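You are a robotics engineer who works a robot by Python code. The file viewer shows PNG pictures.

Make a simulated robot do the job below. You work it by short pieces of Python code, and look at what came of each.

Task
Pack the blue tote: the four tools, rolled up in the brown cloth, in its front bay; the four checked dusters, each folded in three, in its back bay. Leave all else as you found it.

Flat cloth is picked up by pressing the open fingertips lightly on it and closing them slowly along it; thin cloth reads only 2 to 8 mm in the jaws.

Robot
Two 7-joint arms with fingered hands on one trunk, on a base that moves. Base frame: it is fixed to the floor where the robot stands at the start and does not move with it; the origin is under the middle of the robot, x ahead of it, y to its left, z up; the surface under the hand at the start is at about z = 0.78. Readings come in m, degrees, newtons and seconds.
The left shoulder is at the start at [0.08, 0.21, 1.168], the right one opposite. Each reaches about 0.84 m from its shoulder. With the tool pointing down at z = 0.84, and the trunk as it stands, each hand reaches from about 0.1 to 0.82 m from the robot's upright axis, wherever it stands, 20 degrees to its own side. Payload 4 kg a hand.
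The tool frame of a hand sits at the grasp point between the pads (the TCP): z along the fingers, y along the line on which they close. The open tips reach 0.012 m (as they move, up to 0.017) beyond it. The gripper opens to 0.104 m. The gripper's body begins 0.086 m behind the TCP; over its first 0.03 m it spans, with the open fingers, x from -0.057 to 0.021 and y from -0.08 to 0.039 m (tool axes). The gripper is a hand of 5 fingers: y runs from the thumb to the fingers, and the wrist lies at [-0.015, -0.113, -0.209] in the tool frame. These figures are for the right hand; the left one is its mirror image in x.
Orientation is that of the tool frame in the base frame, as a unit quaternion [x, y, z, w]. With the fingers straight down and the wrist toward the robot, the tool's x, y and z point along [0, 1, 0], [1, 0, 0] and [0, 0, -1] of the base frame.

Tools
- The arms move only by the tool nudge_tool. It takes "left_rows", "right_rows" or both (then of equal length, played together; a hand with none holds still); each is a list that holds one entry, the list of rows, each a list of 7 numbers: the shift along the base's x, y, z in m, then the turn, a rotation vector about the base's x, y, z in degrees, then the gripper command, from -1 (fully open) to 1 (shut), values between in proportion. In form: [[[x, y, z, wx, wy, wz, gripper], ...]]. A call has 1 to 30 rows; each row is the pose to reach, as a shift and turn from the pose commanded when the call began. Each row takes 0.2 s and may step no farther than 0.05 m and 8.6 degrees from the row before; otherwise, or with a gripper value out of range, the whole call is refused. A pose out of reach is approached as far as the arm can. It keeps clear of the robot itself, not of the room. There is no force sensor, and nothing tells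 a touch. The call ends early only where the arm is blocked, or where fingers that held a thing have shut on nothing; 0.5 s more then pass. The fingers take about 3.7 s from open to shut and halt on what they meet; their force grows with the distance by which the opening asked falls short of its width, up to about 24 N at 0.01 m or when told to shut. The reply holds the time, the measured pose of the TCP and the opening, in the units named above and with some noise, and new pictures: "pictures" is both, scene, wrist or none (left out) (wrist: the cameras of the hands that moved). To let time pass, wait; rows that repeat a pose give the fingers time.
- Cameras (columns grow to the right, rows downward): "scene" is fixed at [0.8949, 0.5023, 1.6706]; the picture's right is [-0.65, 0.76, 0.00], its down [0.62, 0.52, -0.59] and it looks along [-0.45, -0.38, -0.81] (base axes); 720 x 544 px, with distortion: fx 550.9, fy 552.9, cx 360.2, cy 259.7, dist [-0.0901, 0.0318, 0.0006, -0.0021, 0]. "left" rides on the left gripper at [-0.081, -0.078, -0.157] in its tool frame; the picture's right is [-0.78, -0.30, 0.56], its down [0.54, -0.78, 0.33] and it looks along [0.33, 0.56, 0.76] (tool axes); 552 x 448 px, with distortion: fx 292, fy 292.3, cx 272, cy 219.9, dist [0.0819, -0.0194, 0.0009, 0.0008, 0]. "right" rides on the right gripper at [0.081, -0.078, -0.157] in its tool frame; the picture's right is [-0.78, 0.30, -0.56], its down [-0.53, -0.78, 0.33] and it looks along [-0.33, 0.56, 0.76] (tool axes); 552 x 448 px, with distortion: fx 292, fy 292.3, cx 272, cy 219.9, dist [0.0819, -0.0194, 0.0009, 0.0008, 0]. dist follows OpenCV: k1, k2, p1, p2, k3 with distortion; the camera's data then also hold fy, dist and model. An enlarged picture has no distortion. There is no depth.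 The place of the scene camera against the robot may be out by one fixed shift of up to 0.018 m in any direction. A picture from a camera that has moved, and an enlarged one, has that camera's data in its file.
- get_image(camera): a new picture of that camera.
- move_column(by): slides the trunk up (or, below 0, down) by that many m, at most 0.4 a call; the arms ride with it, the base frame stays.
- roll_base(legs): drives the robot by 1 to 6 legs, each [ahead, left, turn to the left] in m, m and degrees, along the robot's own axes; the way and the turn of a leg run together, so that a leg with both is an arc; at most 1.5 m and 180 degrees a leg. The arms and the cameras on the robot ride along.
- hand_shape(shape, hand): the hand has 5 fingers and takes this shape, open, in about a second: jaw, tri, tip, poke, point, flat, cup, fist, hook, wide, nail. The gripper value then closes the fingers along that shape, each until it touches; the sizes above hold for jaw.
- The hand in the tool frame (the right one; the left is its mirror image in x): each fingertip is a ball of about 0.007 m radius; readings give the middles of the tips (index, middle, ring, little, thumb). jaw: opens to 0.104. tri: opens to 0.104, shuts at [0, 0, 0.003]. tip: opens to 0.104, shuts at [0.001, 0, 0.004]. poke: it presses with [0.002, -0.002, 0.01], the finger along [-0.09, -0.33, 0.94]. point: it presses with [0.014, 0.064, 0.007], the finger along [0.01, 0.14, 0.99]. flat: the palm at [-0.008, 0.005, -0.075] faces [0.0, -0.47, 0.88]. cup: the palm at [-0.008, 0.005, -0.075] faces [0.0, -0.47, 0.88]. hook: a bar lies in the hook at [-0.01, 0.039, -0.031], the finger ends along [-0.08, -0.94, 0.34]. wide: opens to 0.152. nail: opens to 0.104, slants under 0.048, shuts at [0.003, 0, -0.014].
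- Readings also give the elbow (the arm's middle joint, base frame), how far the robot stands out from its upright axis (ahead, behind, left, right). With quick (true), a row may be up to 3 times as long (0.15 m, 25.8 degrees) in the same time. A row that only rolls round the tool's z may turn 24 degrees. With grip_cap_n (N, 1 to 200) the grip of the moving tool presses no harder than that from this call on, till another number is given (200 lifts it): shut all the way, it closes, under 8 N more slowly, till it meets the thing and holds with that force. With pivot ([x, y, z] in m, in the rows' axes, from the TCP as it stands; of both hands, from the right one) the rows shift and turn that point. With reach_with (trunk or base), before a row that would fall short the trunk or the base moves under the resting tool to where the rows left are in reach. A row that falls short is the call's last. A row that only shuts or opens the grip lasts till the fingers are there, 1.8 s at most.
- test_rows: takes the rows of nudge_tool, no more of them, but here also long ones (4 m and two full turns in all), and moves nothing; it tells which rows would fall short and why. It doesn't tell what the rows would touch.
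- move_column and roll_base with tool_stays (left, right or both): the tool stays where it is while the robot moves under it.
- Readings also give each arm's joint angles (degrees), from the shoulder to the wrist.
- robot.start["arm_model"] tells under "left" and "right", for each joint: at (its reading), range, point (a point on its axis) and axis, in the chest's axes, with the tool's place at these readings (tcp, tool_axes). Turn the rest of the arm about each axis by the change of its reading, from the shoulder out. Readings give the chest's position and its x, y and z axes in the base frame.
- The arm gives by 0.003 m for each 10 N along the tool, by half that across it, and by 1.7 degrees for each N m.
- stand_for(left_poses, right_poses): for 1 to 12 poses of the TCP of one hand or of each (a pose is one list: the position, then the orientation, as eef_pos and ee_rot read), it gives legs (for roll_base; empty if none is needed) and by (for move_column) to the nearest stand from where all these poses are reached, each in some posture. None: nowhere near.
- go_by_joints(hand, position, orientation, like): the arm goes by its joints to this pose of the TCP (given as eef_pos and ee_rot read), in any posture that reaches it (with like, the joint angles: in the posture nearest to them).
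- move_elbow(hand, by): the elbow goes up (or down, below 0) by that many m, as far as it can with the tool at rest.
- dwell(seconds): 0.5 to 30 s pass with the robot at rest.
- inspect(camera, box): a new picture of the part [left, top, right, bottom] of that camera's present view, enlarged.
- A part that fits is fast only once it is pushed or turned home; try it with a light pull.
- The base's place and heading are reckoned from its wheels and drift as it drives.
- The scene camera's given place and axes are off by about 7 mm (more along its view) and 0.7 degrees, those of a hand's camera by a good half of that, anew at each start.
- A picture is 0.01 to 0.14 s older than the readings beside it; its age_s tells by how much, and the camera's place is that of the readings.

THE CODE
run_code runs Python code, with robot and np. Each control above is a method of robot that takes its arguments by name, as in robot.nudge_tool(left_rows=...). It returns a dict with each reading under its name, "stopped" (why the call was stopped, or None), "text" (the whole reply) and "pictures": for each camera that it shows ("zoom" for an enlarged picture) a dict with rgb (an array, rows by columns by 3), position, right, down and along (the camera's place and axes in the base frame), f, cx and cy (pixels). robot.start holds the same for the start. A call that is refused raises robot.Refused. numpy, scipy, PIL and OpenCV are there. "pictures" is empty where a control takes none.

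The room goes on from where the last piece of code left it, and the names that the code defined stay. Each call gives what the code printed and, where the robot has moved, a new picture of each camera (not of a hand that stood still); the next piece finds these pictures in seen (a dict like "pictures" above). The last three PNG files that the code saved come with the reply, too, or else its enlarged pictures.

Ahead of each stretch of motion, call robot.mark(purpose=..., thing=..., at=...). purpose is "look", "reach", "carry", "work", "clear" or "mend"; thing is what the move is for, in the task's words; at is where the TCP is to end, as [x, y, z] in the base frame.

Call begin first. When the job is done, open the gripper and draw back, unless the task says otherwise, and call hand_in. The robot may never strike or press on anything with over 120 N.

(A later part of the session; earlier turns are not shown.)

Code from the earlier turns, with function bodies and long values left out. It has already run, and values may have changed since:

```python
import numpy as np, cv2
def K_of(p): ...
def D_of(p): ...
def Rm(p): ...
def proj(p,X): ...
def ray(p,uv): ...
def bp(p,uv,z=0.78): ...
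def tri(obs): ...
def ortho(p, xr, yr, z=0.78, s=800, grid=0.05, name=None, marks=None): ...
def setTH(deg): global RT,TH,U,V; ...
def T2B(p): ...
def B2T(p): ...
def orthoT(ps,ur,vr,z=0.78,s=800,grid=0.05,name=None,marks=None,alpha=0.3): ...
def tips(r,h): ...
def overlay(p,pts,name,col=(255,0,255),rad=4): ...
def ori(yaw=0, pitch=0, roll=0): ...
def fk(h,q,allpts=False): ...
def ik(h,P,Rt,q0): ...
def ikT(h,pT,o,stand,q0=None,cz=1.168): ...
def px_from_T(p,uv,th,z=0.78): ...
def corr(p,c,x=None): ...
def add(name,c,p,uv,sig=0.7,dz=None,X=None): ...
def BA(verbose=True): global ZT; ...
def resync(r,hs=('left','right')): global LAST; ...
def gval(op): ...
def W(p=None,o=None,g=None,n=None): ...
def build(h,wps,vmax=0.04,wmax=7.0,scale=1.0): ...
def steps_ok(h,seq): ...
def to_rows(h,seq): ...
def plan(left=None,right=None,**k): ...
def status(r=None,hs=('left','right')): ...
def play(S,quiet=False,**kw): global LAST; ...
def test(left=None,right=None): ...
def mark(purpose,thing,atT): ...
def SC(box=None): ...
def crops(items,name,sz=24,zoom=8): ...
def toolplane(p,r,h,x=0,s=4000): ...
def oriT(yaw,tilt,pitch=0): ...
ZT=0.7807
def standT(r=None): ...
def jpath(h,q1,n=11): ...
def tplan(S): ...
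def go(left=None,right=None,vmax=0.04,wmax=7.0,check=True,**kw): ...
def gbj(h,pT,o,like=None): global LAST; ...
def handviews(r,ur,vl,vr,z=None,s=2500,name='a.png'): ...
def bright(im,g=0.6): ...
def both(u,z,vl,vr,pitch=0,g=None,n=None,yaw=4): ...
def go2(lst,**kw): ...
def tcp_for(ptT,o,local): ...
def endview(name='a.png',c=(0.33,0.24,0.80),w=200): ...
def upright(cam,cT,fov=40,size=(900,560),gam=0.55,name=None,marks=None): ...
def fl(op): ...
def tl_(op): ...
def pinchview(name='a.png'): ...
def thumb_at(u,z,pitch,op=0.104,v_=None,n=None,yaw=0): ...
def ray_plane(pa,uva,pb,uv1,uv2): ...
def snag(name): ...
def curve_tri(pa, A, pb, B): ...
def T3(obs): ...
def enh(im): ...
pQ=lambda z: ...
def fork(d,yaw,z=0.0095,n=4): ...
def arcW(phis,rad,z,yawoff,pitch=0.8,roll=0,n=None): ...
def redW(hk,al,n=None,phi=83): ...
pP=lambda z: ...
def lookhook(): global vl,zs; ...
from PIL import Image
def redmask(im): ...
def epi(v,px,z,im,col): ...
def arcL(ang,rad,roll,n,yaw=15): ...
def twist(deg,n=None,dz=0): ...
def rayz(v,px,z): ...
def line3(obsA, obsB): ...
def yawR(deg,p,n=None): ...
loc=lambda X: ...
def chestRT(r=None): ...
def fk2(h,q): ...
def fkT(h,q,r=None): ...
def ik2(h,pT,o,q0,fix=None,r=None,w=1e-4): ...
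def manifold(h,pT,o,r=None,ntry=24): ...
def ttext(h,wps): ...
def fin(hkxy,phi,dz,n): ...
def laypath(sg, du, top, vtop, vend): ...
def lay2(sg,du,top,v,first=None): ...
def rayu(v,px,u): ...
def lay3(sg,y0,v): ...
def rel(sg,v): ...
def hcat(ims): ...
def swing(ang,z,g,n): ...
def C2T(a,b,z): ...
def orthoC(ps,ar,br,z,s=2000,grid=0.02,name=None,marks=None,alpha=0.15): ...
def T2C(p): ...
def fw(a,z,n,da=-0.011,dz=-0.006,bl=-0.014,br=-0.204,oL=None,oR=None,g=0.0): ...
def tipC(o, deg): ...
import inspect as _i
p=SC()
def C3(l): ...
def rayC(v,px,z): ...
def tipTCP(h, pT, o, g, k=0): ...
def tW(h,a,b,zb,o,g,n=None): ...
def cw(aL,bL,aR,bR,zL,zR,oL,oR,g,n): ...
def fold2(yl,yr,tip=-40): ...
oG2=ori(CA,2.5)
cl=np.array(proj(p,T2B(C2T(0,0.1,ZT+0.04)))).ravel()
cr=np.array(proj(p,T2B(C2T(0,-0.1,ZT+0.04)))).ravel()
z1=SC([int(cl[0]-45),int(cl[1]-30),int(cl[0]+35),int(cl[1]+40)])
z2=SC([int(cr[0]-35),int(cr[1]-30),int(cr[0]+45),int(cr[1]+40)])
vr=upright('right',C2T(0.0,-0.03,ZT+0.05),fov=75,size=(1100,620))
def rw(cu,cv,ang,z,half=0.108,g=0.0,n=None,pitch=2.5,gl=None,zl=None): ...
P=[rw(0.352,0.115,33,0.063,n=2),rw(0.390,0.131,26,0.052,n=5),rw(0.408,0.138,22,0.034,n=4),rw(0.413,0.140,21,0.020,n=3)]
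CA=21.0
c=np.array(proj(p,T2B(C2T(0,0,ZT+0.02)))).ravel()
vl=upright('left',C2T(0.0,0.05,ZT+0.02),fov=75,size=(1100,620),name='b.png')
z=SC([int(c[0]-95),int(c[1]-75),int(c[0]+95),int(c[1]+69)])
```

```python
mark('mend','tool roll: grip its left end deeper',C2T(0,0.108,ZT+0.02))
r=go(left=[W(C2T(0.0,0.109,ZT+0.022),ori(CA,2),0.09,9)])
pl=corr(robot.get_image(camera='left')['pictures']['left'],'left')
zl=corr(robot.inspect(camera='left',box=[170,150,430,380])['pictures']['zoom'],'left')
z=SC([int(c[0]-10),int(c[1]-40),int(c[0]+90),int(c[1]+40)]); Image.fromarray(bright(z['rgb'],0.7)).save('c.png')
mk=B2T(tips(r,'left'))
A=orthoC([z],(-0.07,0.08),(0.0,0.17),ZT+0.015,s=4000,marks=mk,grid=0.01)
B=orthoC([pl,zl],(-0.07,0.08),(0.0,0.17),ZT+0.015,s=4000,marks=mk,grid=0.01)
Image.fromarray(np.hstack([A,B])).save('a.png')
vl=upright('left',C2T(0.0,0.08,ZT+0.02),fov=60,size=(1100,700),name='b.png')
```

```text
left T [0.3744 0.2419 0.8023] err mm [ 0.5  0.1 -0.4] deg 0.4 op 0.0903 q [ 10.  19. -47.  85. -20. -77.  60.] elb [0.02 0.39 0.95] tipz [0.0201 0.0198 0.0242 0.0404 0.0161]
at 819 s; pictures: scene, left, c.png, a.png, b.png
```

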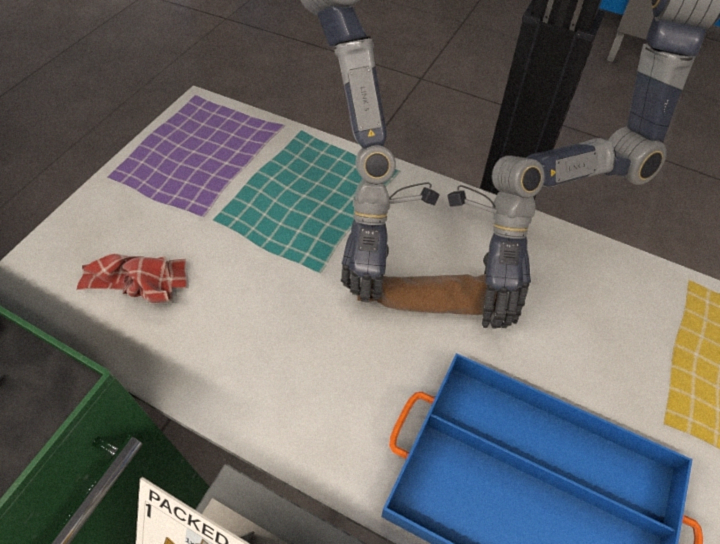

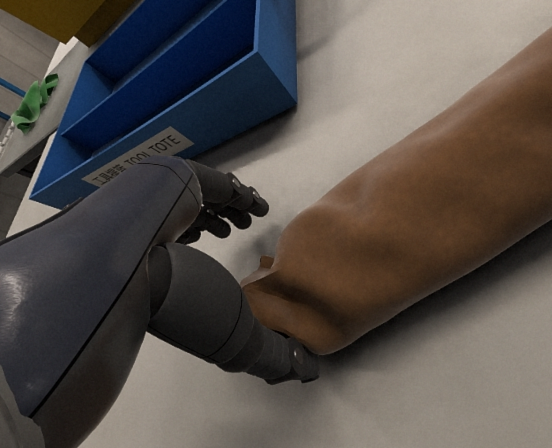

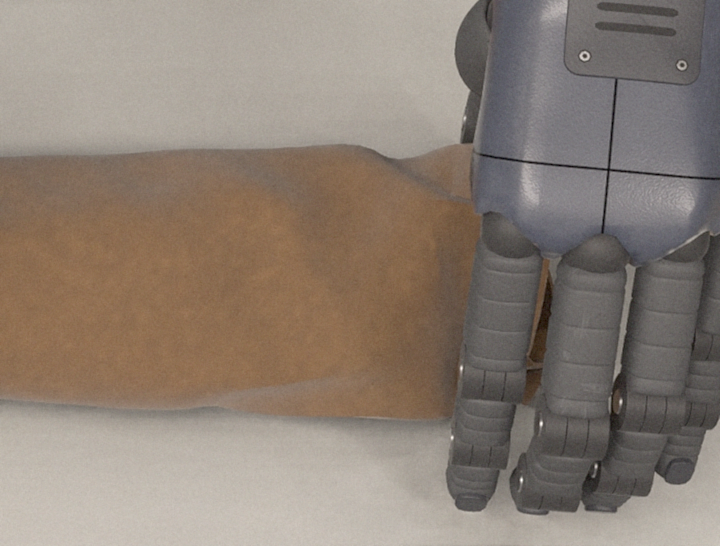

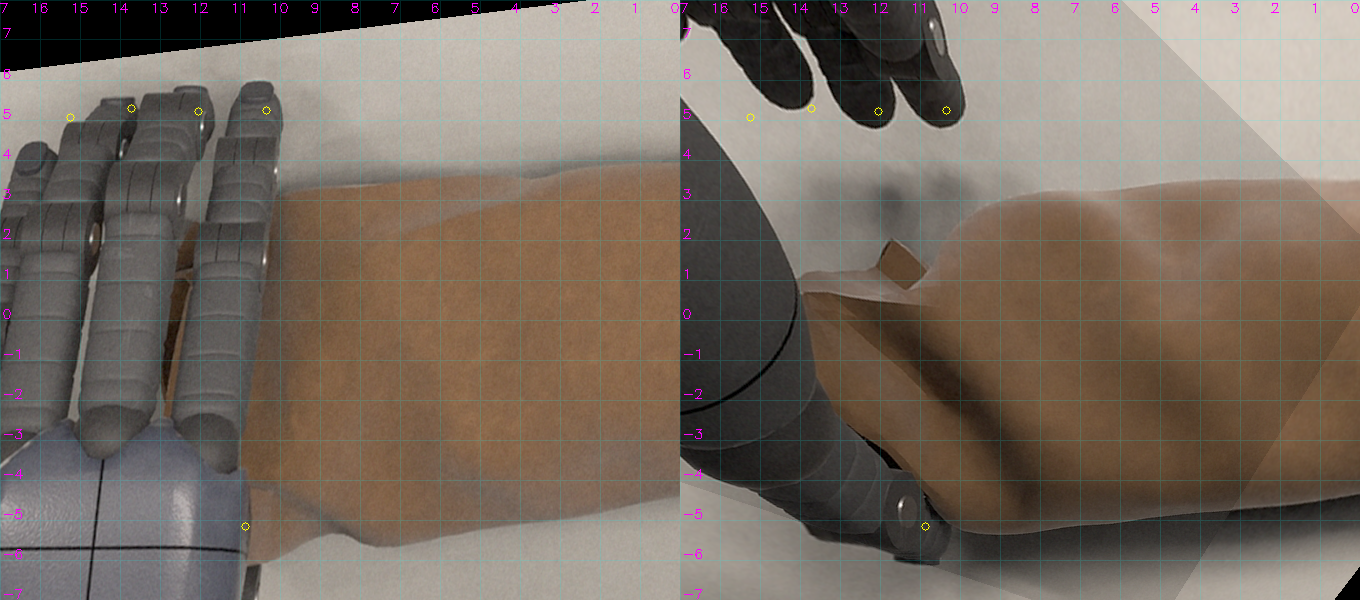

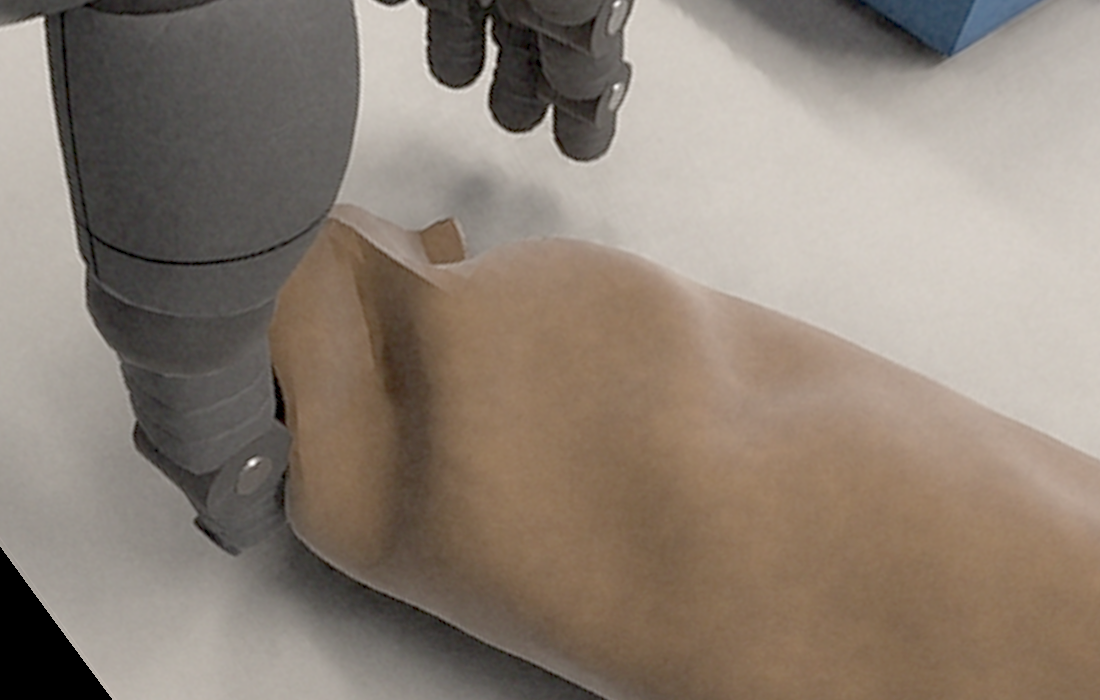

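```python
r=go(left=[W(C2T(0.002,0.126,ZT+0.024),ori(CA,2,-2),0.09,3),W(C2T(-0.014,0.128,ZT+0.024),ori(CA,1,-4),0.104,3),W(C2T(-0.014,0.112,ZT+0.020),ori(CA,1,-5),0.104,2)])
pl=corr(robot.get_image(camera='left')['pictures']['left'],'left')
zl=corr(robot.inspect(camera='left',box=[170,150,430,380])['pictures']['zoom'],'left')
z=SC([int(c[0]-10),int(c[1]-40),int(c[0]+90),int(c[1]+40)])
mk=B2T(tips(r,'left'))
A=orthoC([z],(-0.08,0.07),(0.0,0.17),ZT+0.015,s=4000,marks=mk,grid=0.01)
B=orthoC([pl,zl],(-0.08,0.07),(0.0,0.17),ZT+0.015,s=4000,marks=mk,grid=0.01)
Image.fromarray(np.hstack([A,B])).save('a.png')
vl=upright('left',C2T(0.0,0.08,ZT+0.02),fov=60,size=(1100,700),name='b.png')
```

```text
left T [0.3598 0.2394 0.8002] err mm [-0.  -0.1 -0.5] deg 0.4 op 0.104 q [ 13.  14. -46.  89. -19. -73.  58.] elb [-0.01  0.39  0.94] tipz [0.0175 0.0159 0.0183 0.0364 0.0161]
at 823 s; pictures: scene, left, a.png, b.png
```

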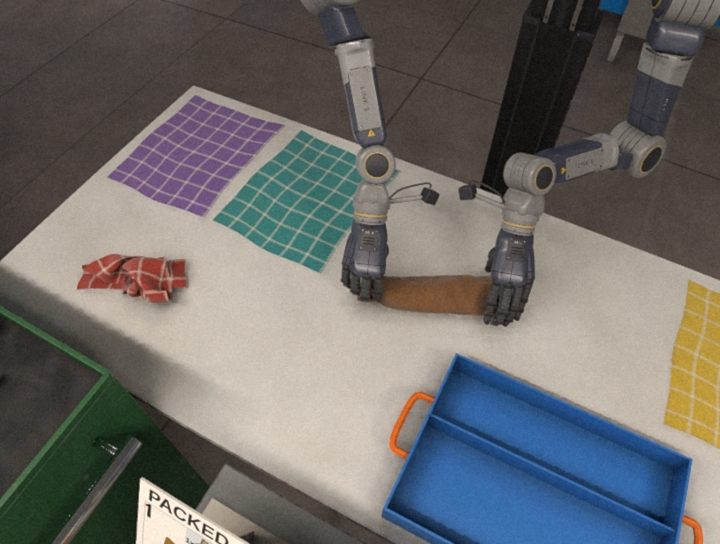

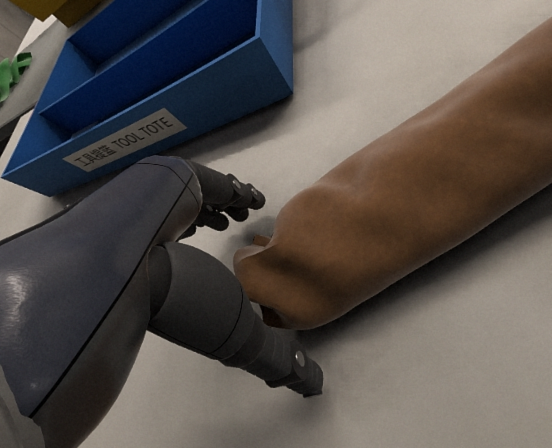

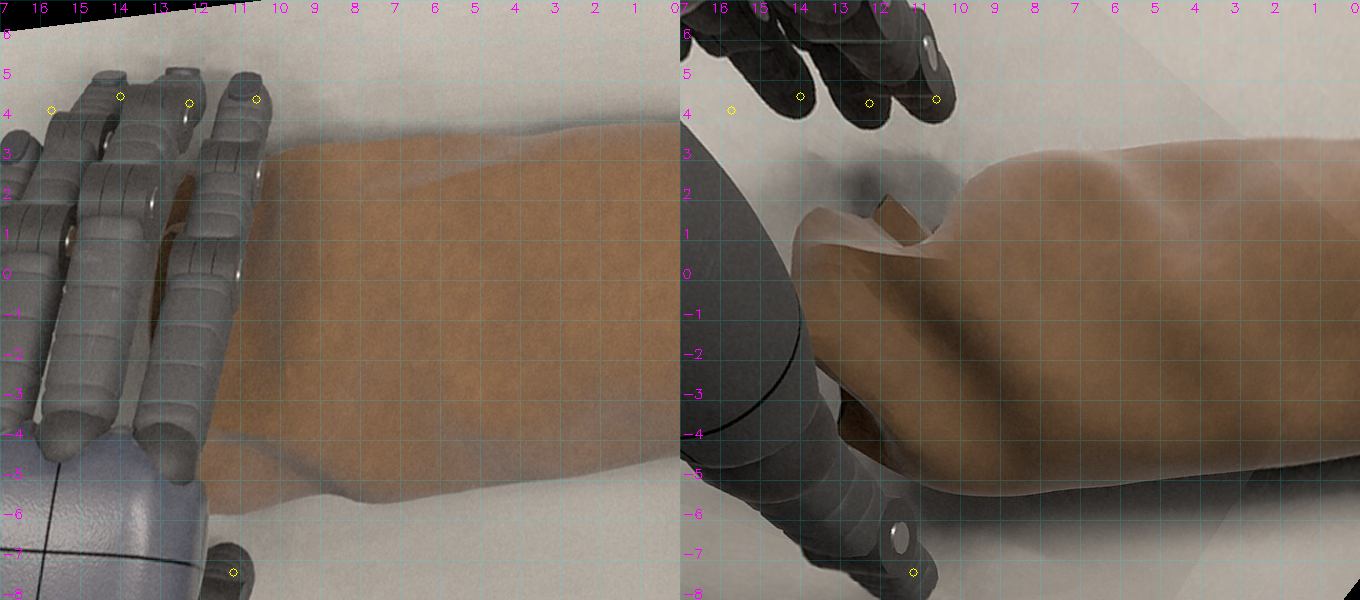

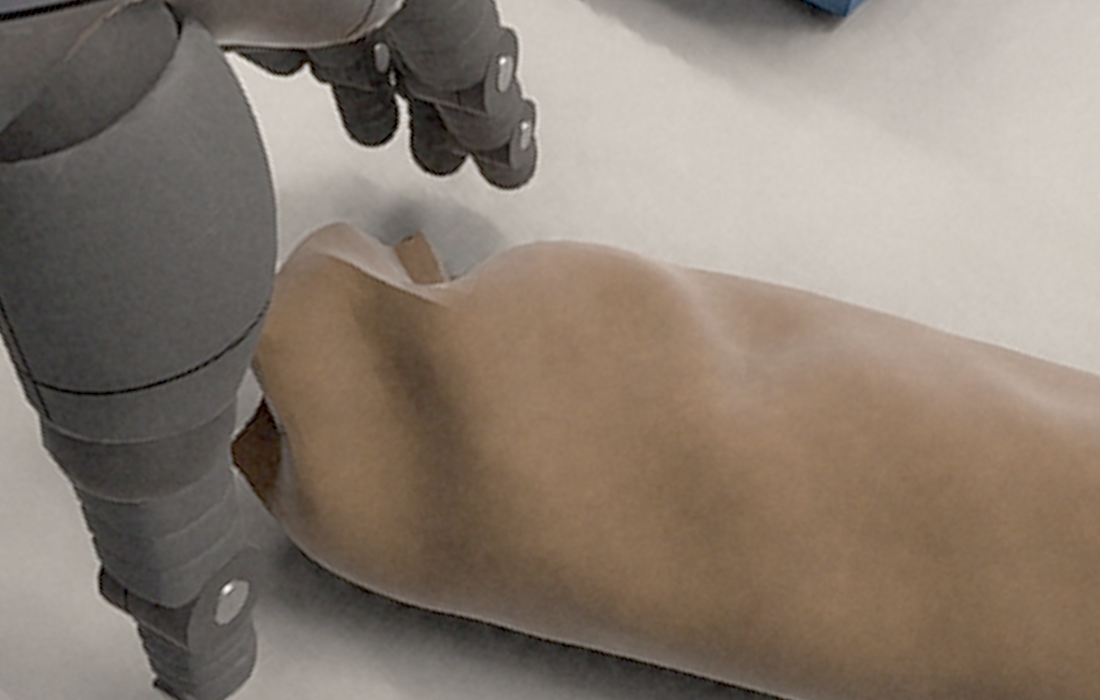

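```python
oLg=ori(CA-1,1,-5); oLg2=ori(CA-1,2.5,-5)
r=go(left=[W(C2T(-0.012,0.098,ZT+0.0145),oLg,0.104,3),W(C2T(-0.008,0.098,ZT+0.0135),oLg,0.05,8),W(C2T(-0.005,0.097,ZT+0.013),oLg2,0.0,11),W(C2T(-0.005,0.097,ZT+0.013),oLg2,0.0,2)],grip_cap_n=17)
pinchview('a.png')
vl=upright('left',C2T(0.0,0.08,ZT+0.02),fov=60,size=(1100,700),name='b.png')
z=SC([int(c[0]-95),int(c[1]-75),int(c[0]+95),int(c[1]+69)]); Image.fromarray(bright(z['rgb'],0.7)).save('c.png')
print(np.round([T2C(x)-[0,0,ZT] for x in B2T(tips(r,'left'))],4), r['right_gripper_opening'] if 'right_gripper_opening' in r else [k for k in r if 'right' in k])
```

```text
left T [0.3729 0.229  0.7936] err mm [-0.7  0.2 -0.1] deg 0.4 op 0.0107 q [ 11.  16. -47.  85. -20. -71.  61.] elb [0.01 0.39 0.94] tipz [0.0094 0.0092 0.0104 0.0222 0.014 ]
[[ 0.0063  0.0916  0.0094]
 [ 0.0064  0.1082  0.0092]
 [ 0.003   0.1247  0.0104]
 [ 0.0047  0.1407  0.0222]
 [-0.0079  0.0966  0.014 ]] ['right_eef_pos', 'right_ee_rot', 'right_opening', 'right_shape', 'right_fingertips', 'right_joint angles', 'right_elbow']
at 833 s; pictures: scene, left, a.png, b.png, c.png
```

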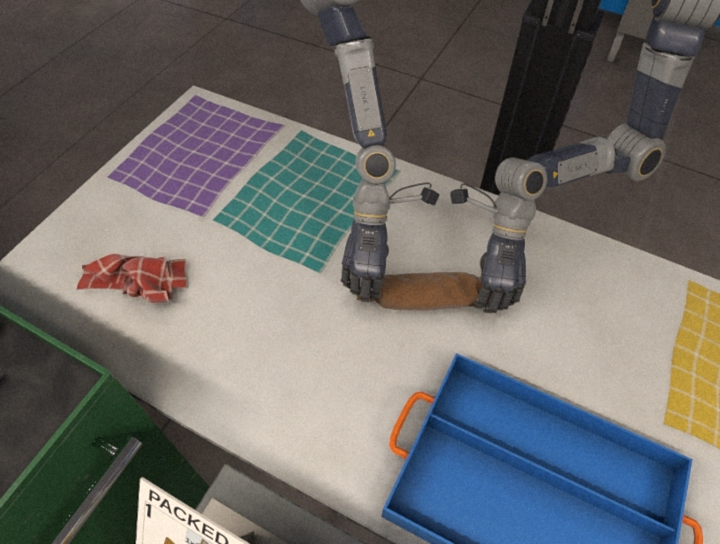

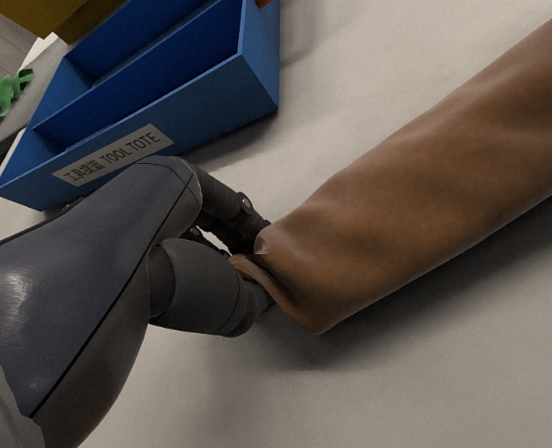

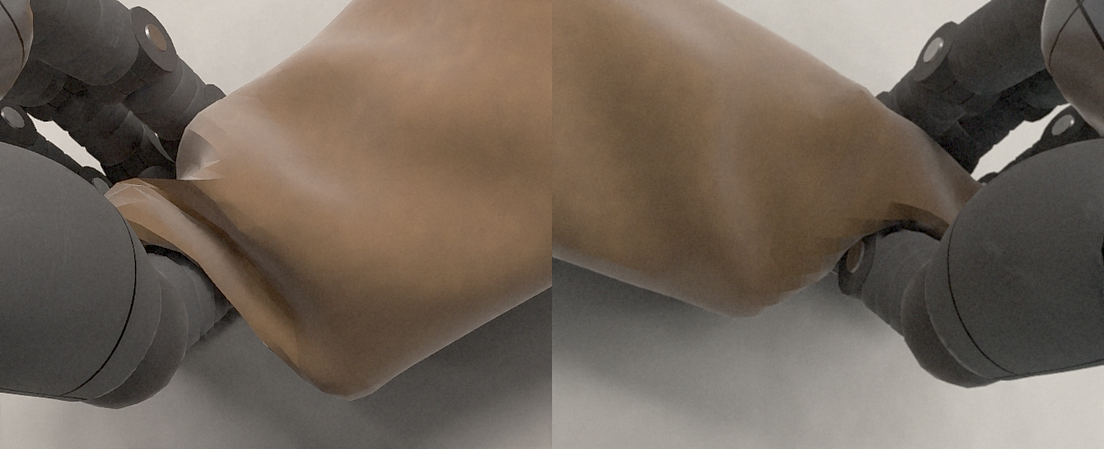

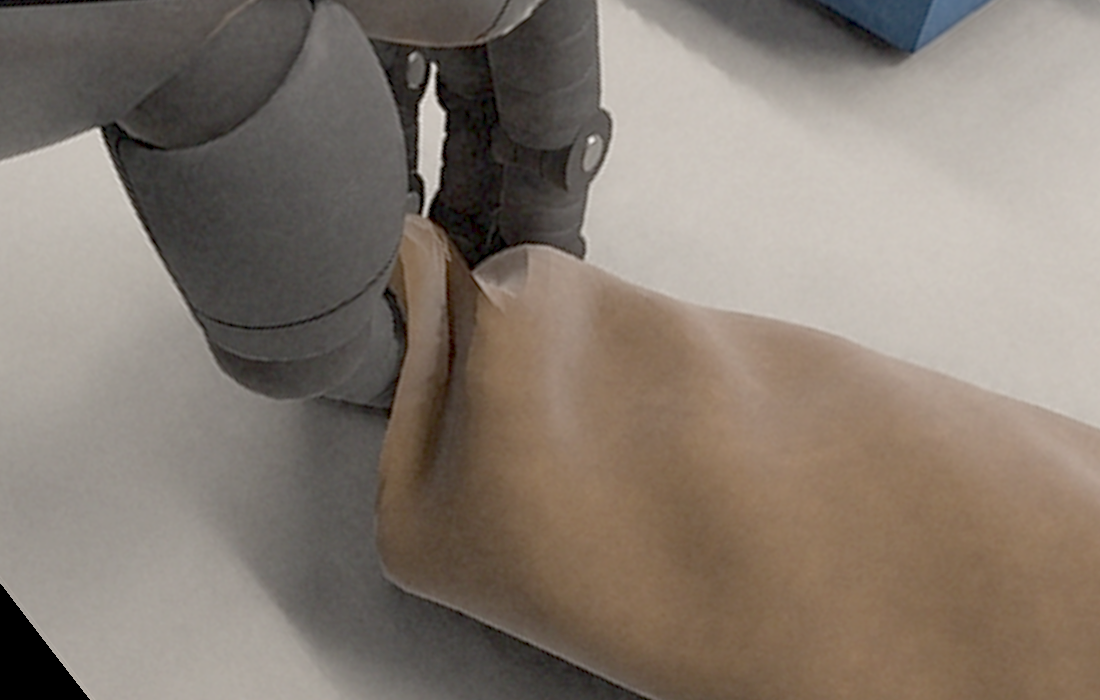

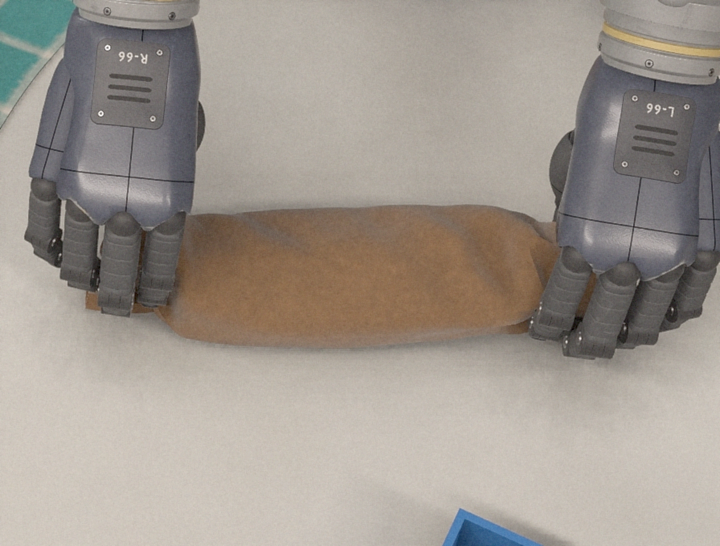

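```python
def rw2(cu,cv,ang,z,g=0.0,n=None,pitch=2.5,hl=0.098,hr=0.108,dzl=-0.003,gl=None):
    s,c_=np.sin(np.radians(ang)),np.cos(np.radians(ang))
    return (W((cu-hl*s-0.004*c_,cv+hl*c_-0.004*s,ZT+z+dzl),ori(ang-1,pitch,-5),g if gl is None else gl,n),
            W((cu+hr*s,cv-hr*c_,ZT+z),ori(ang,pitch),g,n))
P=[rw2(0.413,0.140,21,0.030,n=4),rw2(0.413,0.140,20,0.062,n=5)]
mark('carry','tool roll',P[-1][0]['p'])
r=go2(P)
pinchview('a.png')
vl=upright('left',C2T(0.0,0.08,ZT+0.06),fov=60,size=(1100,700),name='b.png')
z=SC([int(c[0]-95),int(c[1]-75),int(c[0]+95),int(c[1]+69)]); Image.fromarray(bright(z['rgb'],0.7)).save('c.png')
```

```text
left T [0.376  0.2301 0.8396] err mm [ 0.3 -0.6 -0.1] deg 0.2 op 0.0096 q [ 11.  18. -45.  92. -16. -78.  57.] elb [0.02 0.39 0.95] tipz [0.0554 0.0551 0.0562 0.0679 0.06  ]
right T [0.4501 0.0381 0.8419] err mm [ 0.2 -0.4 -0.8] deg 0.3 op 0.0059 q [  25.   91. -134.   78.   43.  -21.   80.] elb [ 0.21 -0.19  1.25] tipz [0.056  0.0561 0.0611 0.0741 0.0594]
at 836 s; pictures: scene, right, left, a.png, b.png, c.png
```

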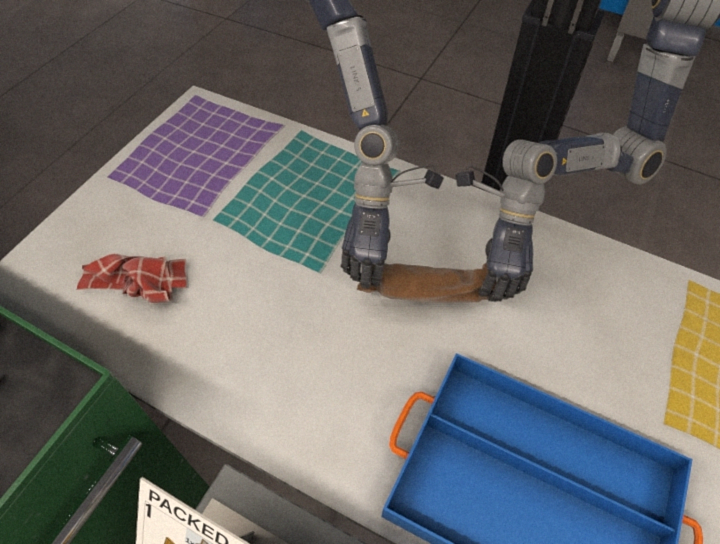

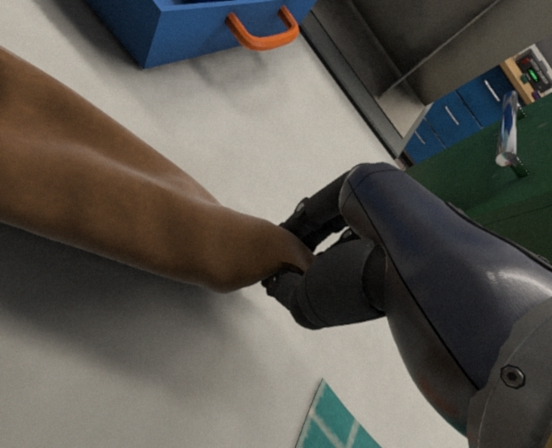

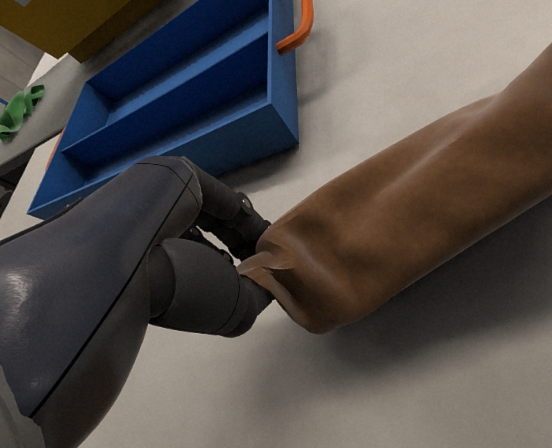

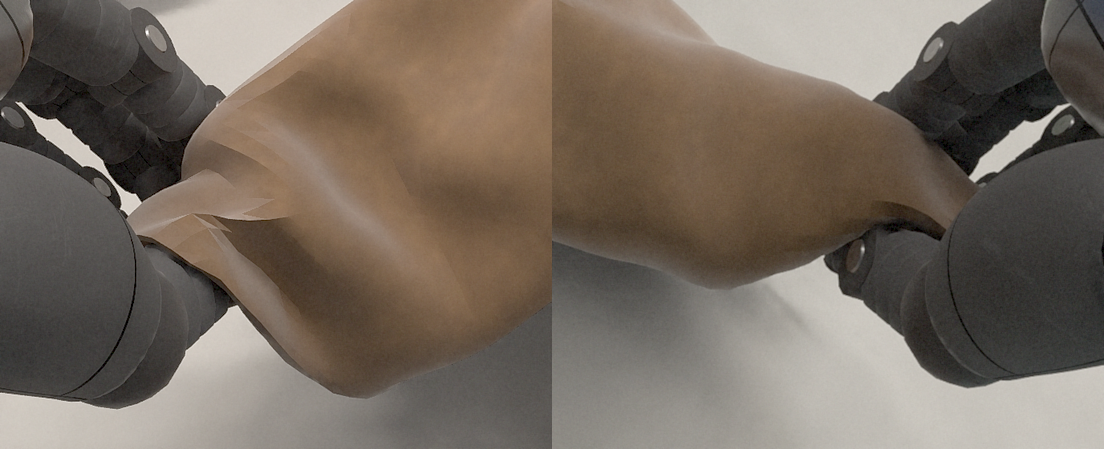

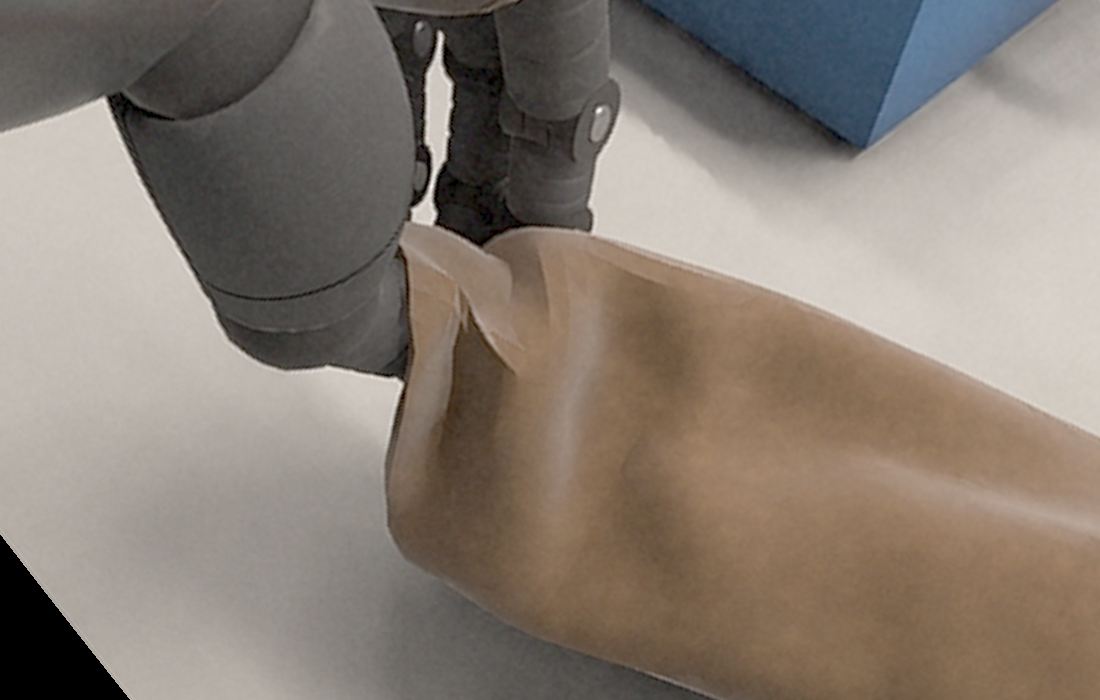

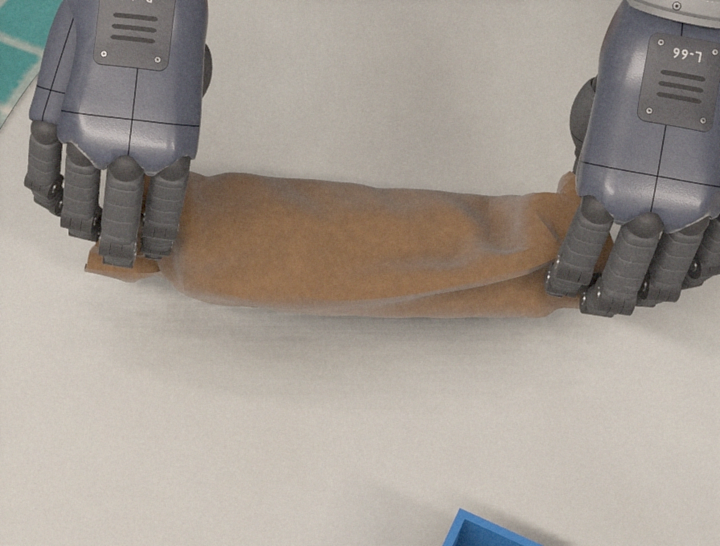

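```python
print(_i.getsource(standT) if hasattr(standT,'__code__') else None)
P=[rw2(0.39,0.148,12,0.082,n=5),rw2(0.345,0.158,0,0.095,n=7)]
mark('carry','tool roll: to the front bay',P[-1][0]['p'])
r=go2(P)
pinchview('a.png')
z=SC([int(c[0]-95),int(c[1]-115),int(c[0]+105),int(c[1]+36)]); Image.fromarray(bright(z['rgb'],0.7)).save('c.png')
```

```text
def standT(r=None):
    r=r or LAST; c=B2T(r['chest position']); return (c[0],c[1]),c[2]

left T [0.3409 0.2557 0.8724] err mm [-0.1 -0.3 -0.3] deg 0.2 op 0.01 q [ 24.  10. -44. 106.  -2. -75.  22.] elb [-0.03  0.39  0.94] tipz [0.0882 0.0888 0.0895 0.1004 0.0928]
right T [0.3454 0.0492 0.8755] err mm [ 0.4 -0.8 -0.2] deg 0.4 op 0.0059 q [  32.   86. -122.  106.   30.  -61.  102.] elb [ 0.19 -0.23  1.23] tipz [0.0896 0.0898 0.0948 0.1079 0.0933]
at 839 s; pictures: scene, right, left, a.png, c.png
```

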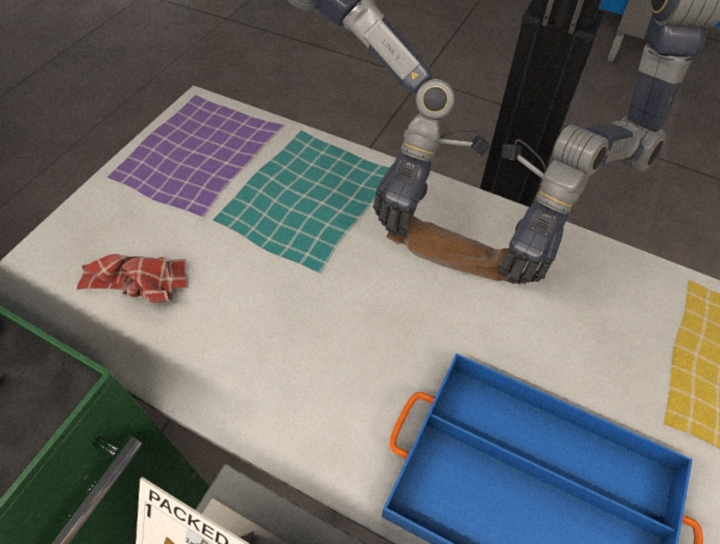

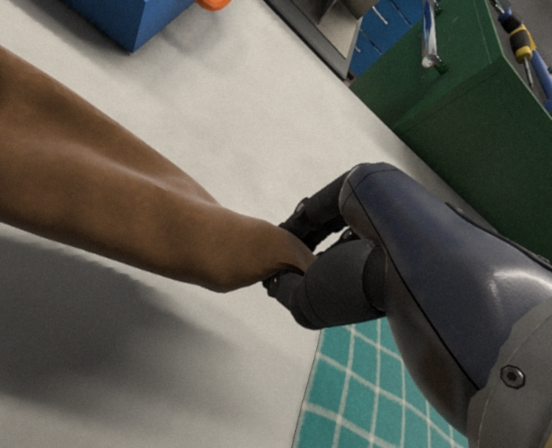

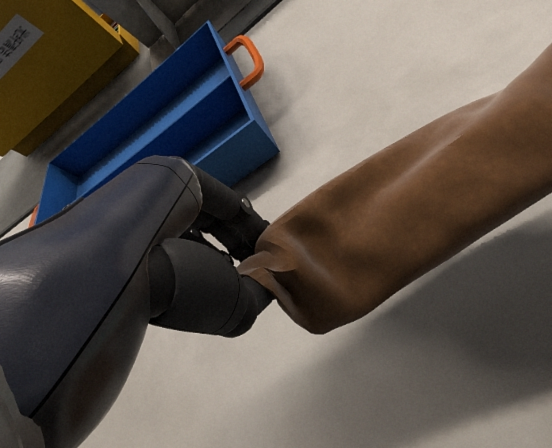

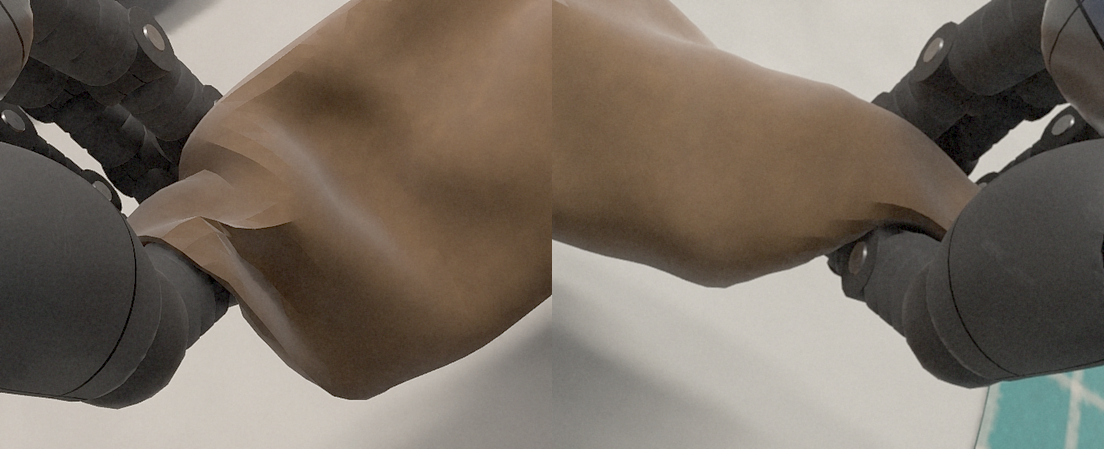

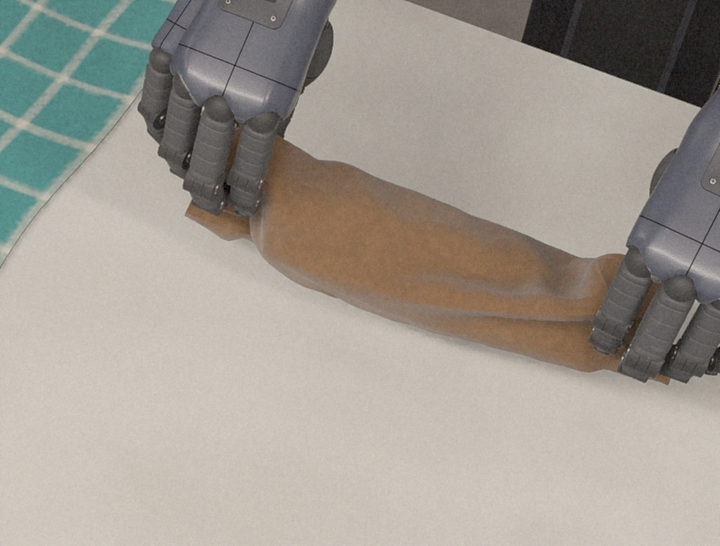

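```python
print(standT())
mark('carry','tool roll: to the front bay',(0.441,0.535,ZT+0.092))
r=robot.roll_base(legs=[[0.10,0.279,0]]); resync(r); status(r,('left','right')); print(r['stopped'],standT(r))
p=SC()
pl=corr(robot.get_image(camera='left')['pictures']['left'],'left'); pr=corr(robot.get_image(camera='right')['pictures']['right'],'right')
A=orthoT([pl],(0.40,0.85),(0.18,0.68),z=0.842,s=1400,grid=0.02,alpha=0.15); B=orthoT([pr],(0.40,0.85),(0.18,0.68),z=0.842,s=1400,grid=0.02,alpha=0.15)
Image.fromarray(bright(np.hstack([A,B]),0.7)).save('a.png')
pinchview('b.png')
```

```text
((np.float64(-0.13540341158825955), np.float64(0.15410894240848058)), np.float64(1.2355))
left T [0.4424 0.529  0.872 ] err mm [0. 0. 0.] deg 0.0 op 0.01 q [ 24.  10. -44. 106.  -2. -75.  22.] elb [0.07 0.67 0.94] tipz [0.0878 0.0884 0.0891 0.1    0.0924]
right T [0.4453 0.3229 0.875 ] err mm [0. 0. 0.] deg 0.0 op 0.0059 q [  32.   86. -122.  105.   30.  -61.  102.] elb [0.29 0.05 1.23] tipz [0.0891 0.0893 0.0943 0.1074 0.0928]
None ((np.float64(-0.034820091528634696), np.float64(0.43241560011860986)), np.float64(1.2355))
at 859 s; pictures: scene, right, left, a.png, b.png
```

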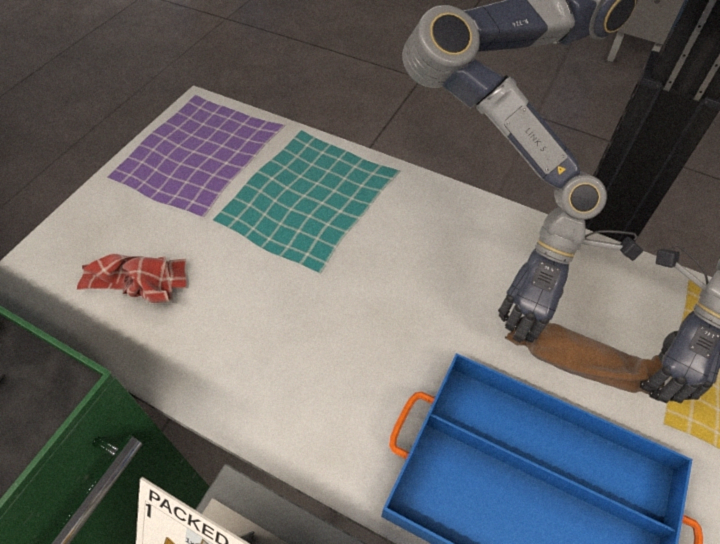

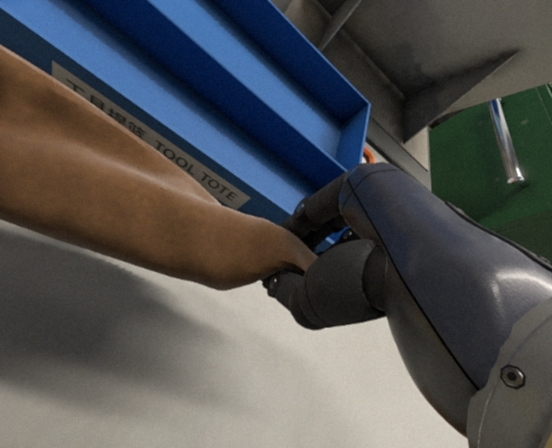

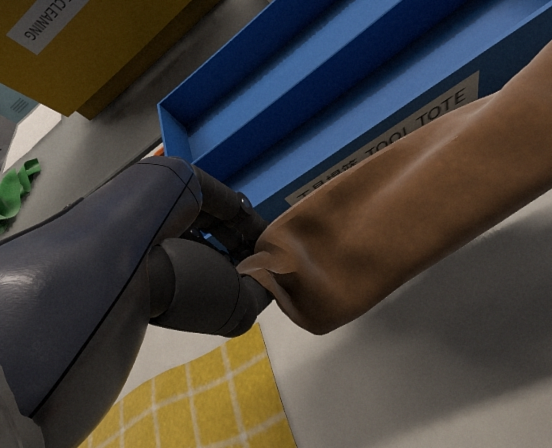

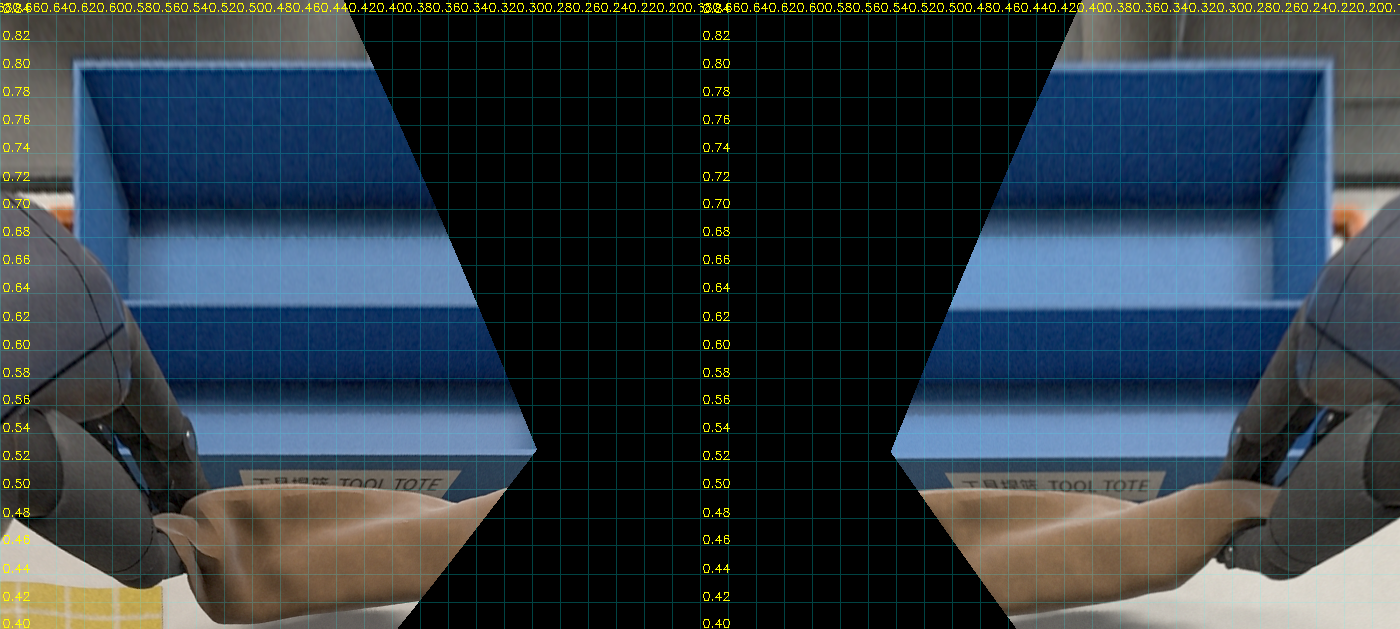

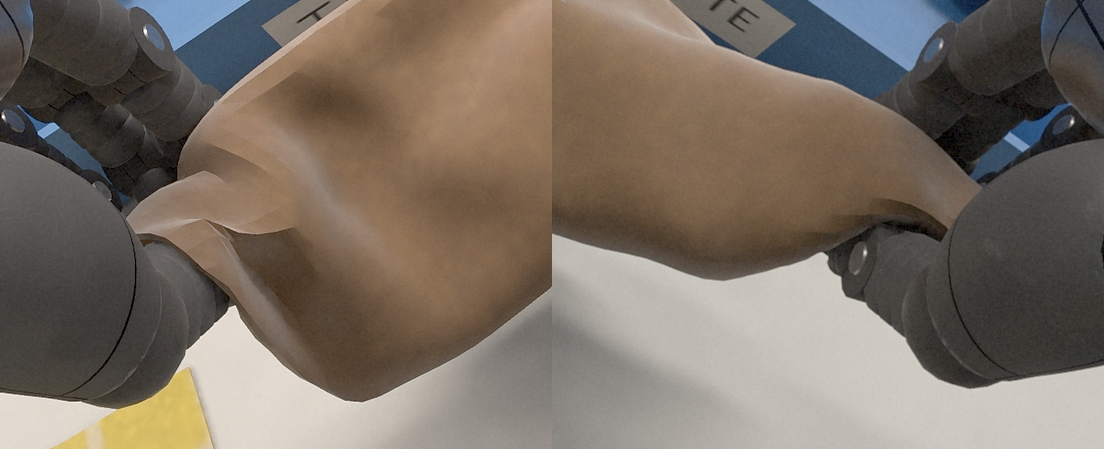

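```python
cv_=0.4315
P=[rw2(0.455,cv_,0,0.118,n=4),rw2(0.50,cv_,0,0.128,n=4),rw2(0.56,cv_,0,0.124,n=5),rw2(0.580,cv_,0,0.108,n=4)]
Q=[rw2(0.585,cv_,0,0.025,n=6)]
print(ttext('left',[a for a,b in P+Q]),ttext('right',[b for a,b in P+Q]))
mark('carry','tool roll: into the front bay',Q[-1][0]['p'])
r=go2(P)
cb=np.array(proj(p,T2B((0.59,0.43,0.83)))).ravel(); print(cb)
box=[430,320,720,539]
z=SC(box); Image.fromarray(bright(z['rgb'],0.7)).save('c.png')
pl=corr(robot.get_image(camera='left')['pictures']['left'],'left'); pr=corr(robot.get_image(camera='right')['pictures']['right'],'right')
mk=np.vstack([B2T(tips(r,'left')),B2T(tips(r,'right'))])
A=orthoT([pl],(0.48,0.70),(0.2,0.66),z=0.842,s=2400,grid=0.02,alpha=0.15,marks=mk); B=orthoT([pr],(0.48,0.70),(0.2,0.66),z=0.842,s=2400,grid=0.02,alpha=0.15,marks=mk)
Image.fromarray(bright(np.vstack([A,B]),0.7)).save('a.png')
```

```text
(23, 'every row is in reach') (23, 'every row is in reach')
left T [0.5755 0.5289 0.8857] err mm [-0.5 -0.6  0. ] deg 0.1 op 0.01 q [ 14.  36. -39.  78.  10. -69.  27.] elb [0.2  0.69 0.98] tipz [0.1015 0.1021 0.1028 0.1138 0.1061]
right T [0.5794 0.3237 0.8891] err mm [-0.6  0.2  0.4] deg 0.1 op 0.0059 q [  23.   88. -117.   77.   49.  -46.   80.] elb [0.31 0.08 1.23] tipz [0.1032 0.1033 0.1083 0.1213 0.1068]
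[554.556  440.3242]
at 863 s; pictures: scene, right, left, c.png, a.png
```

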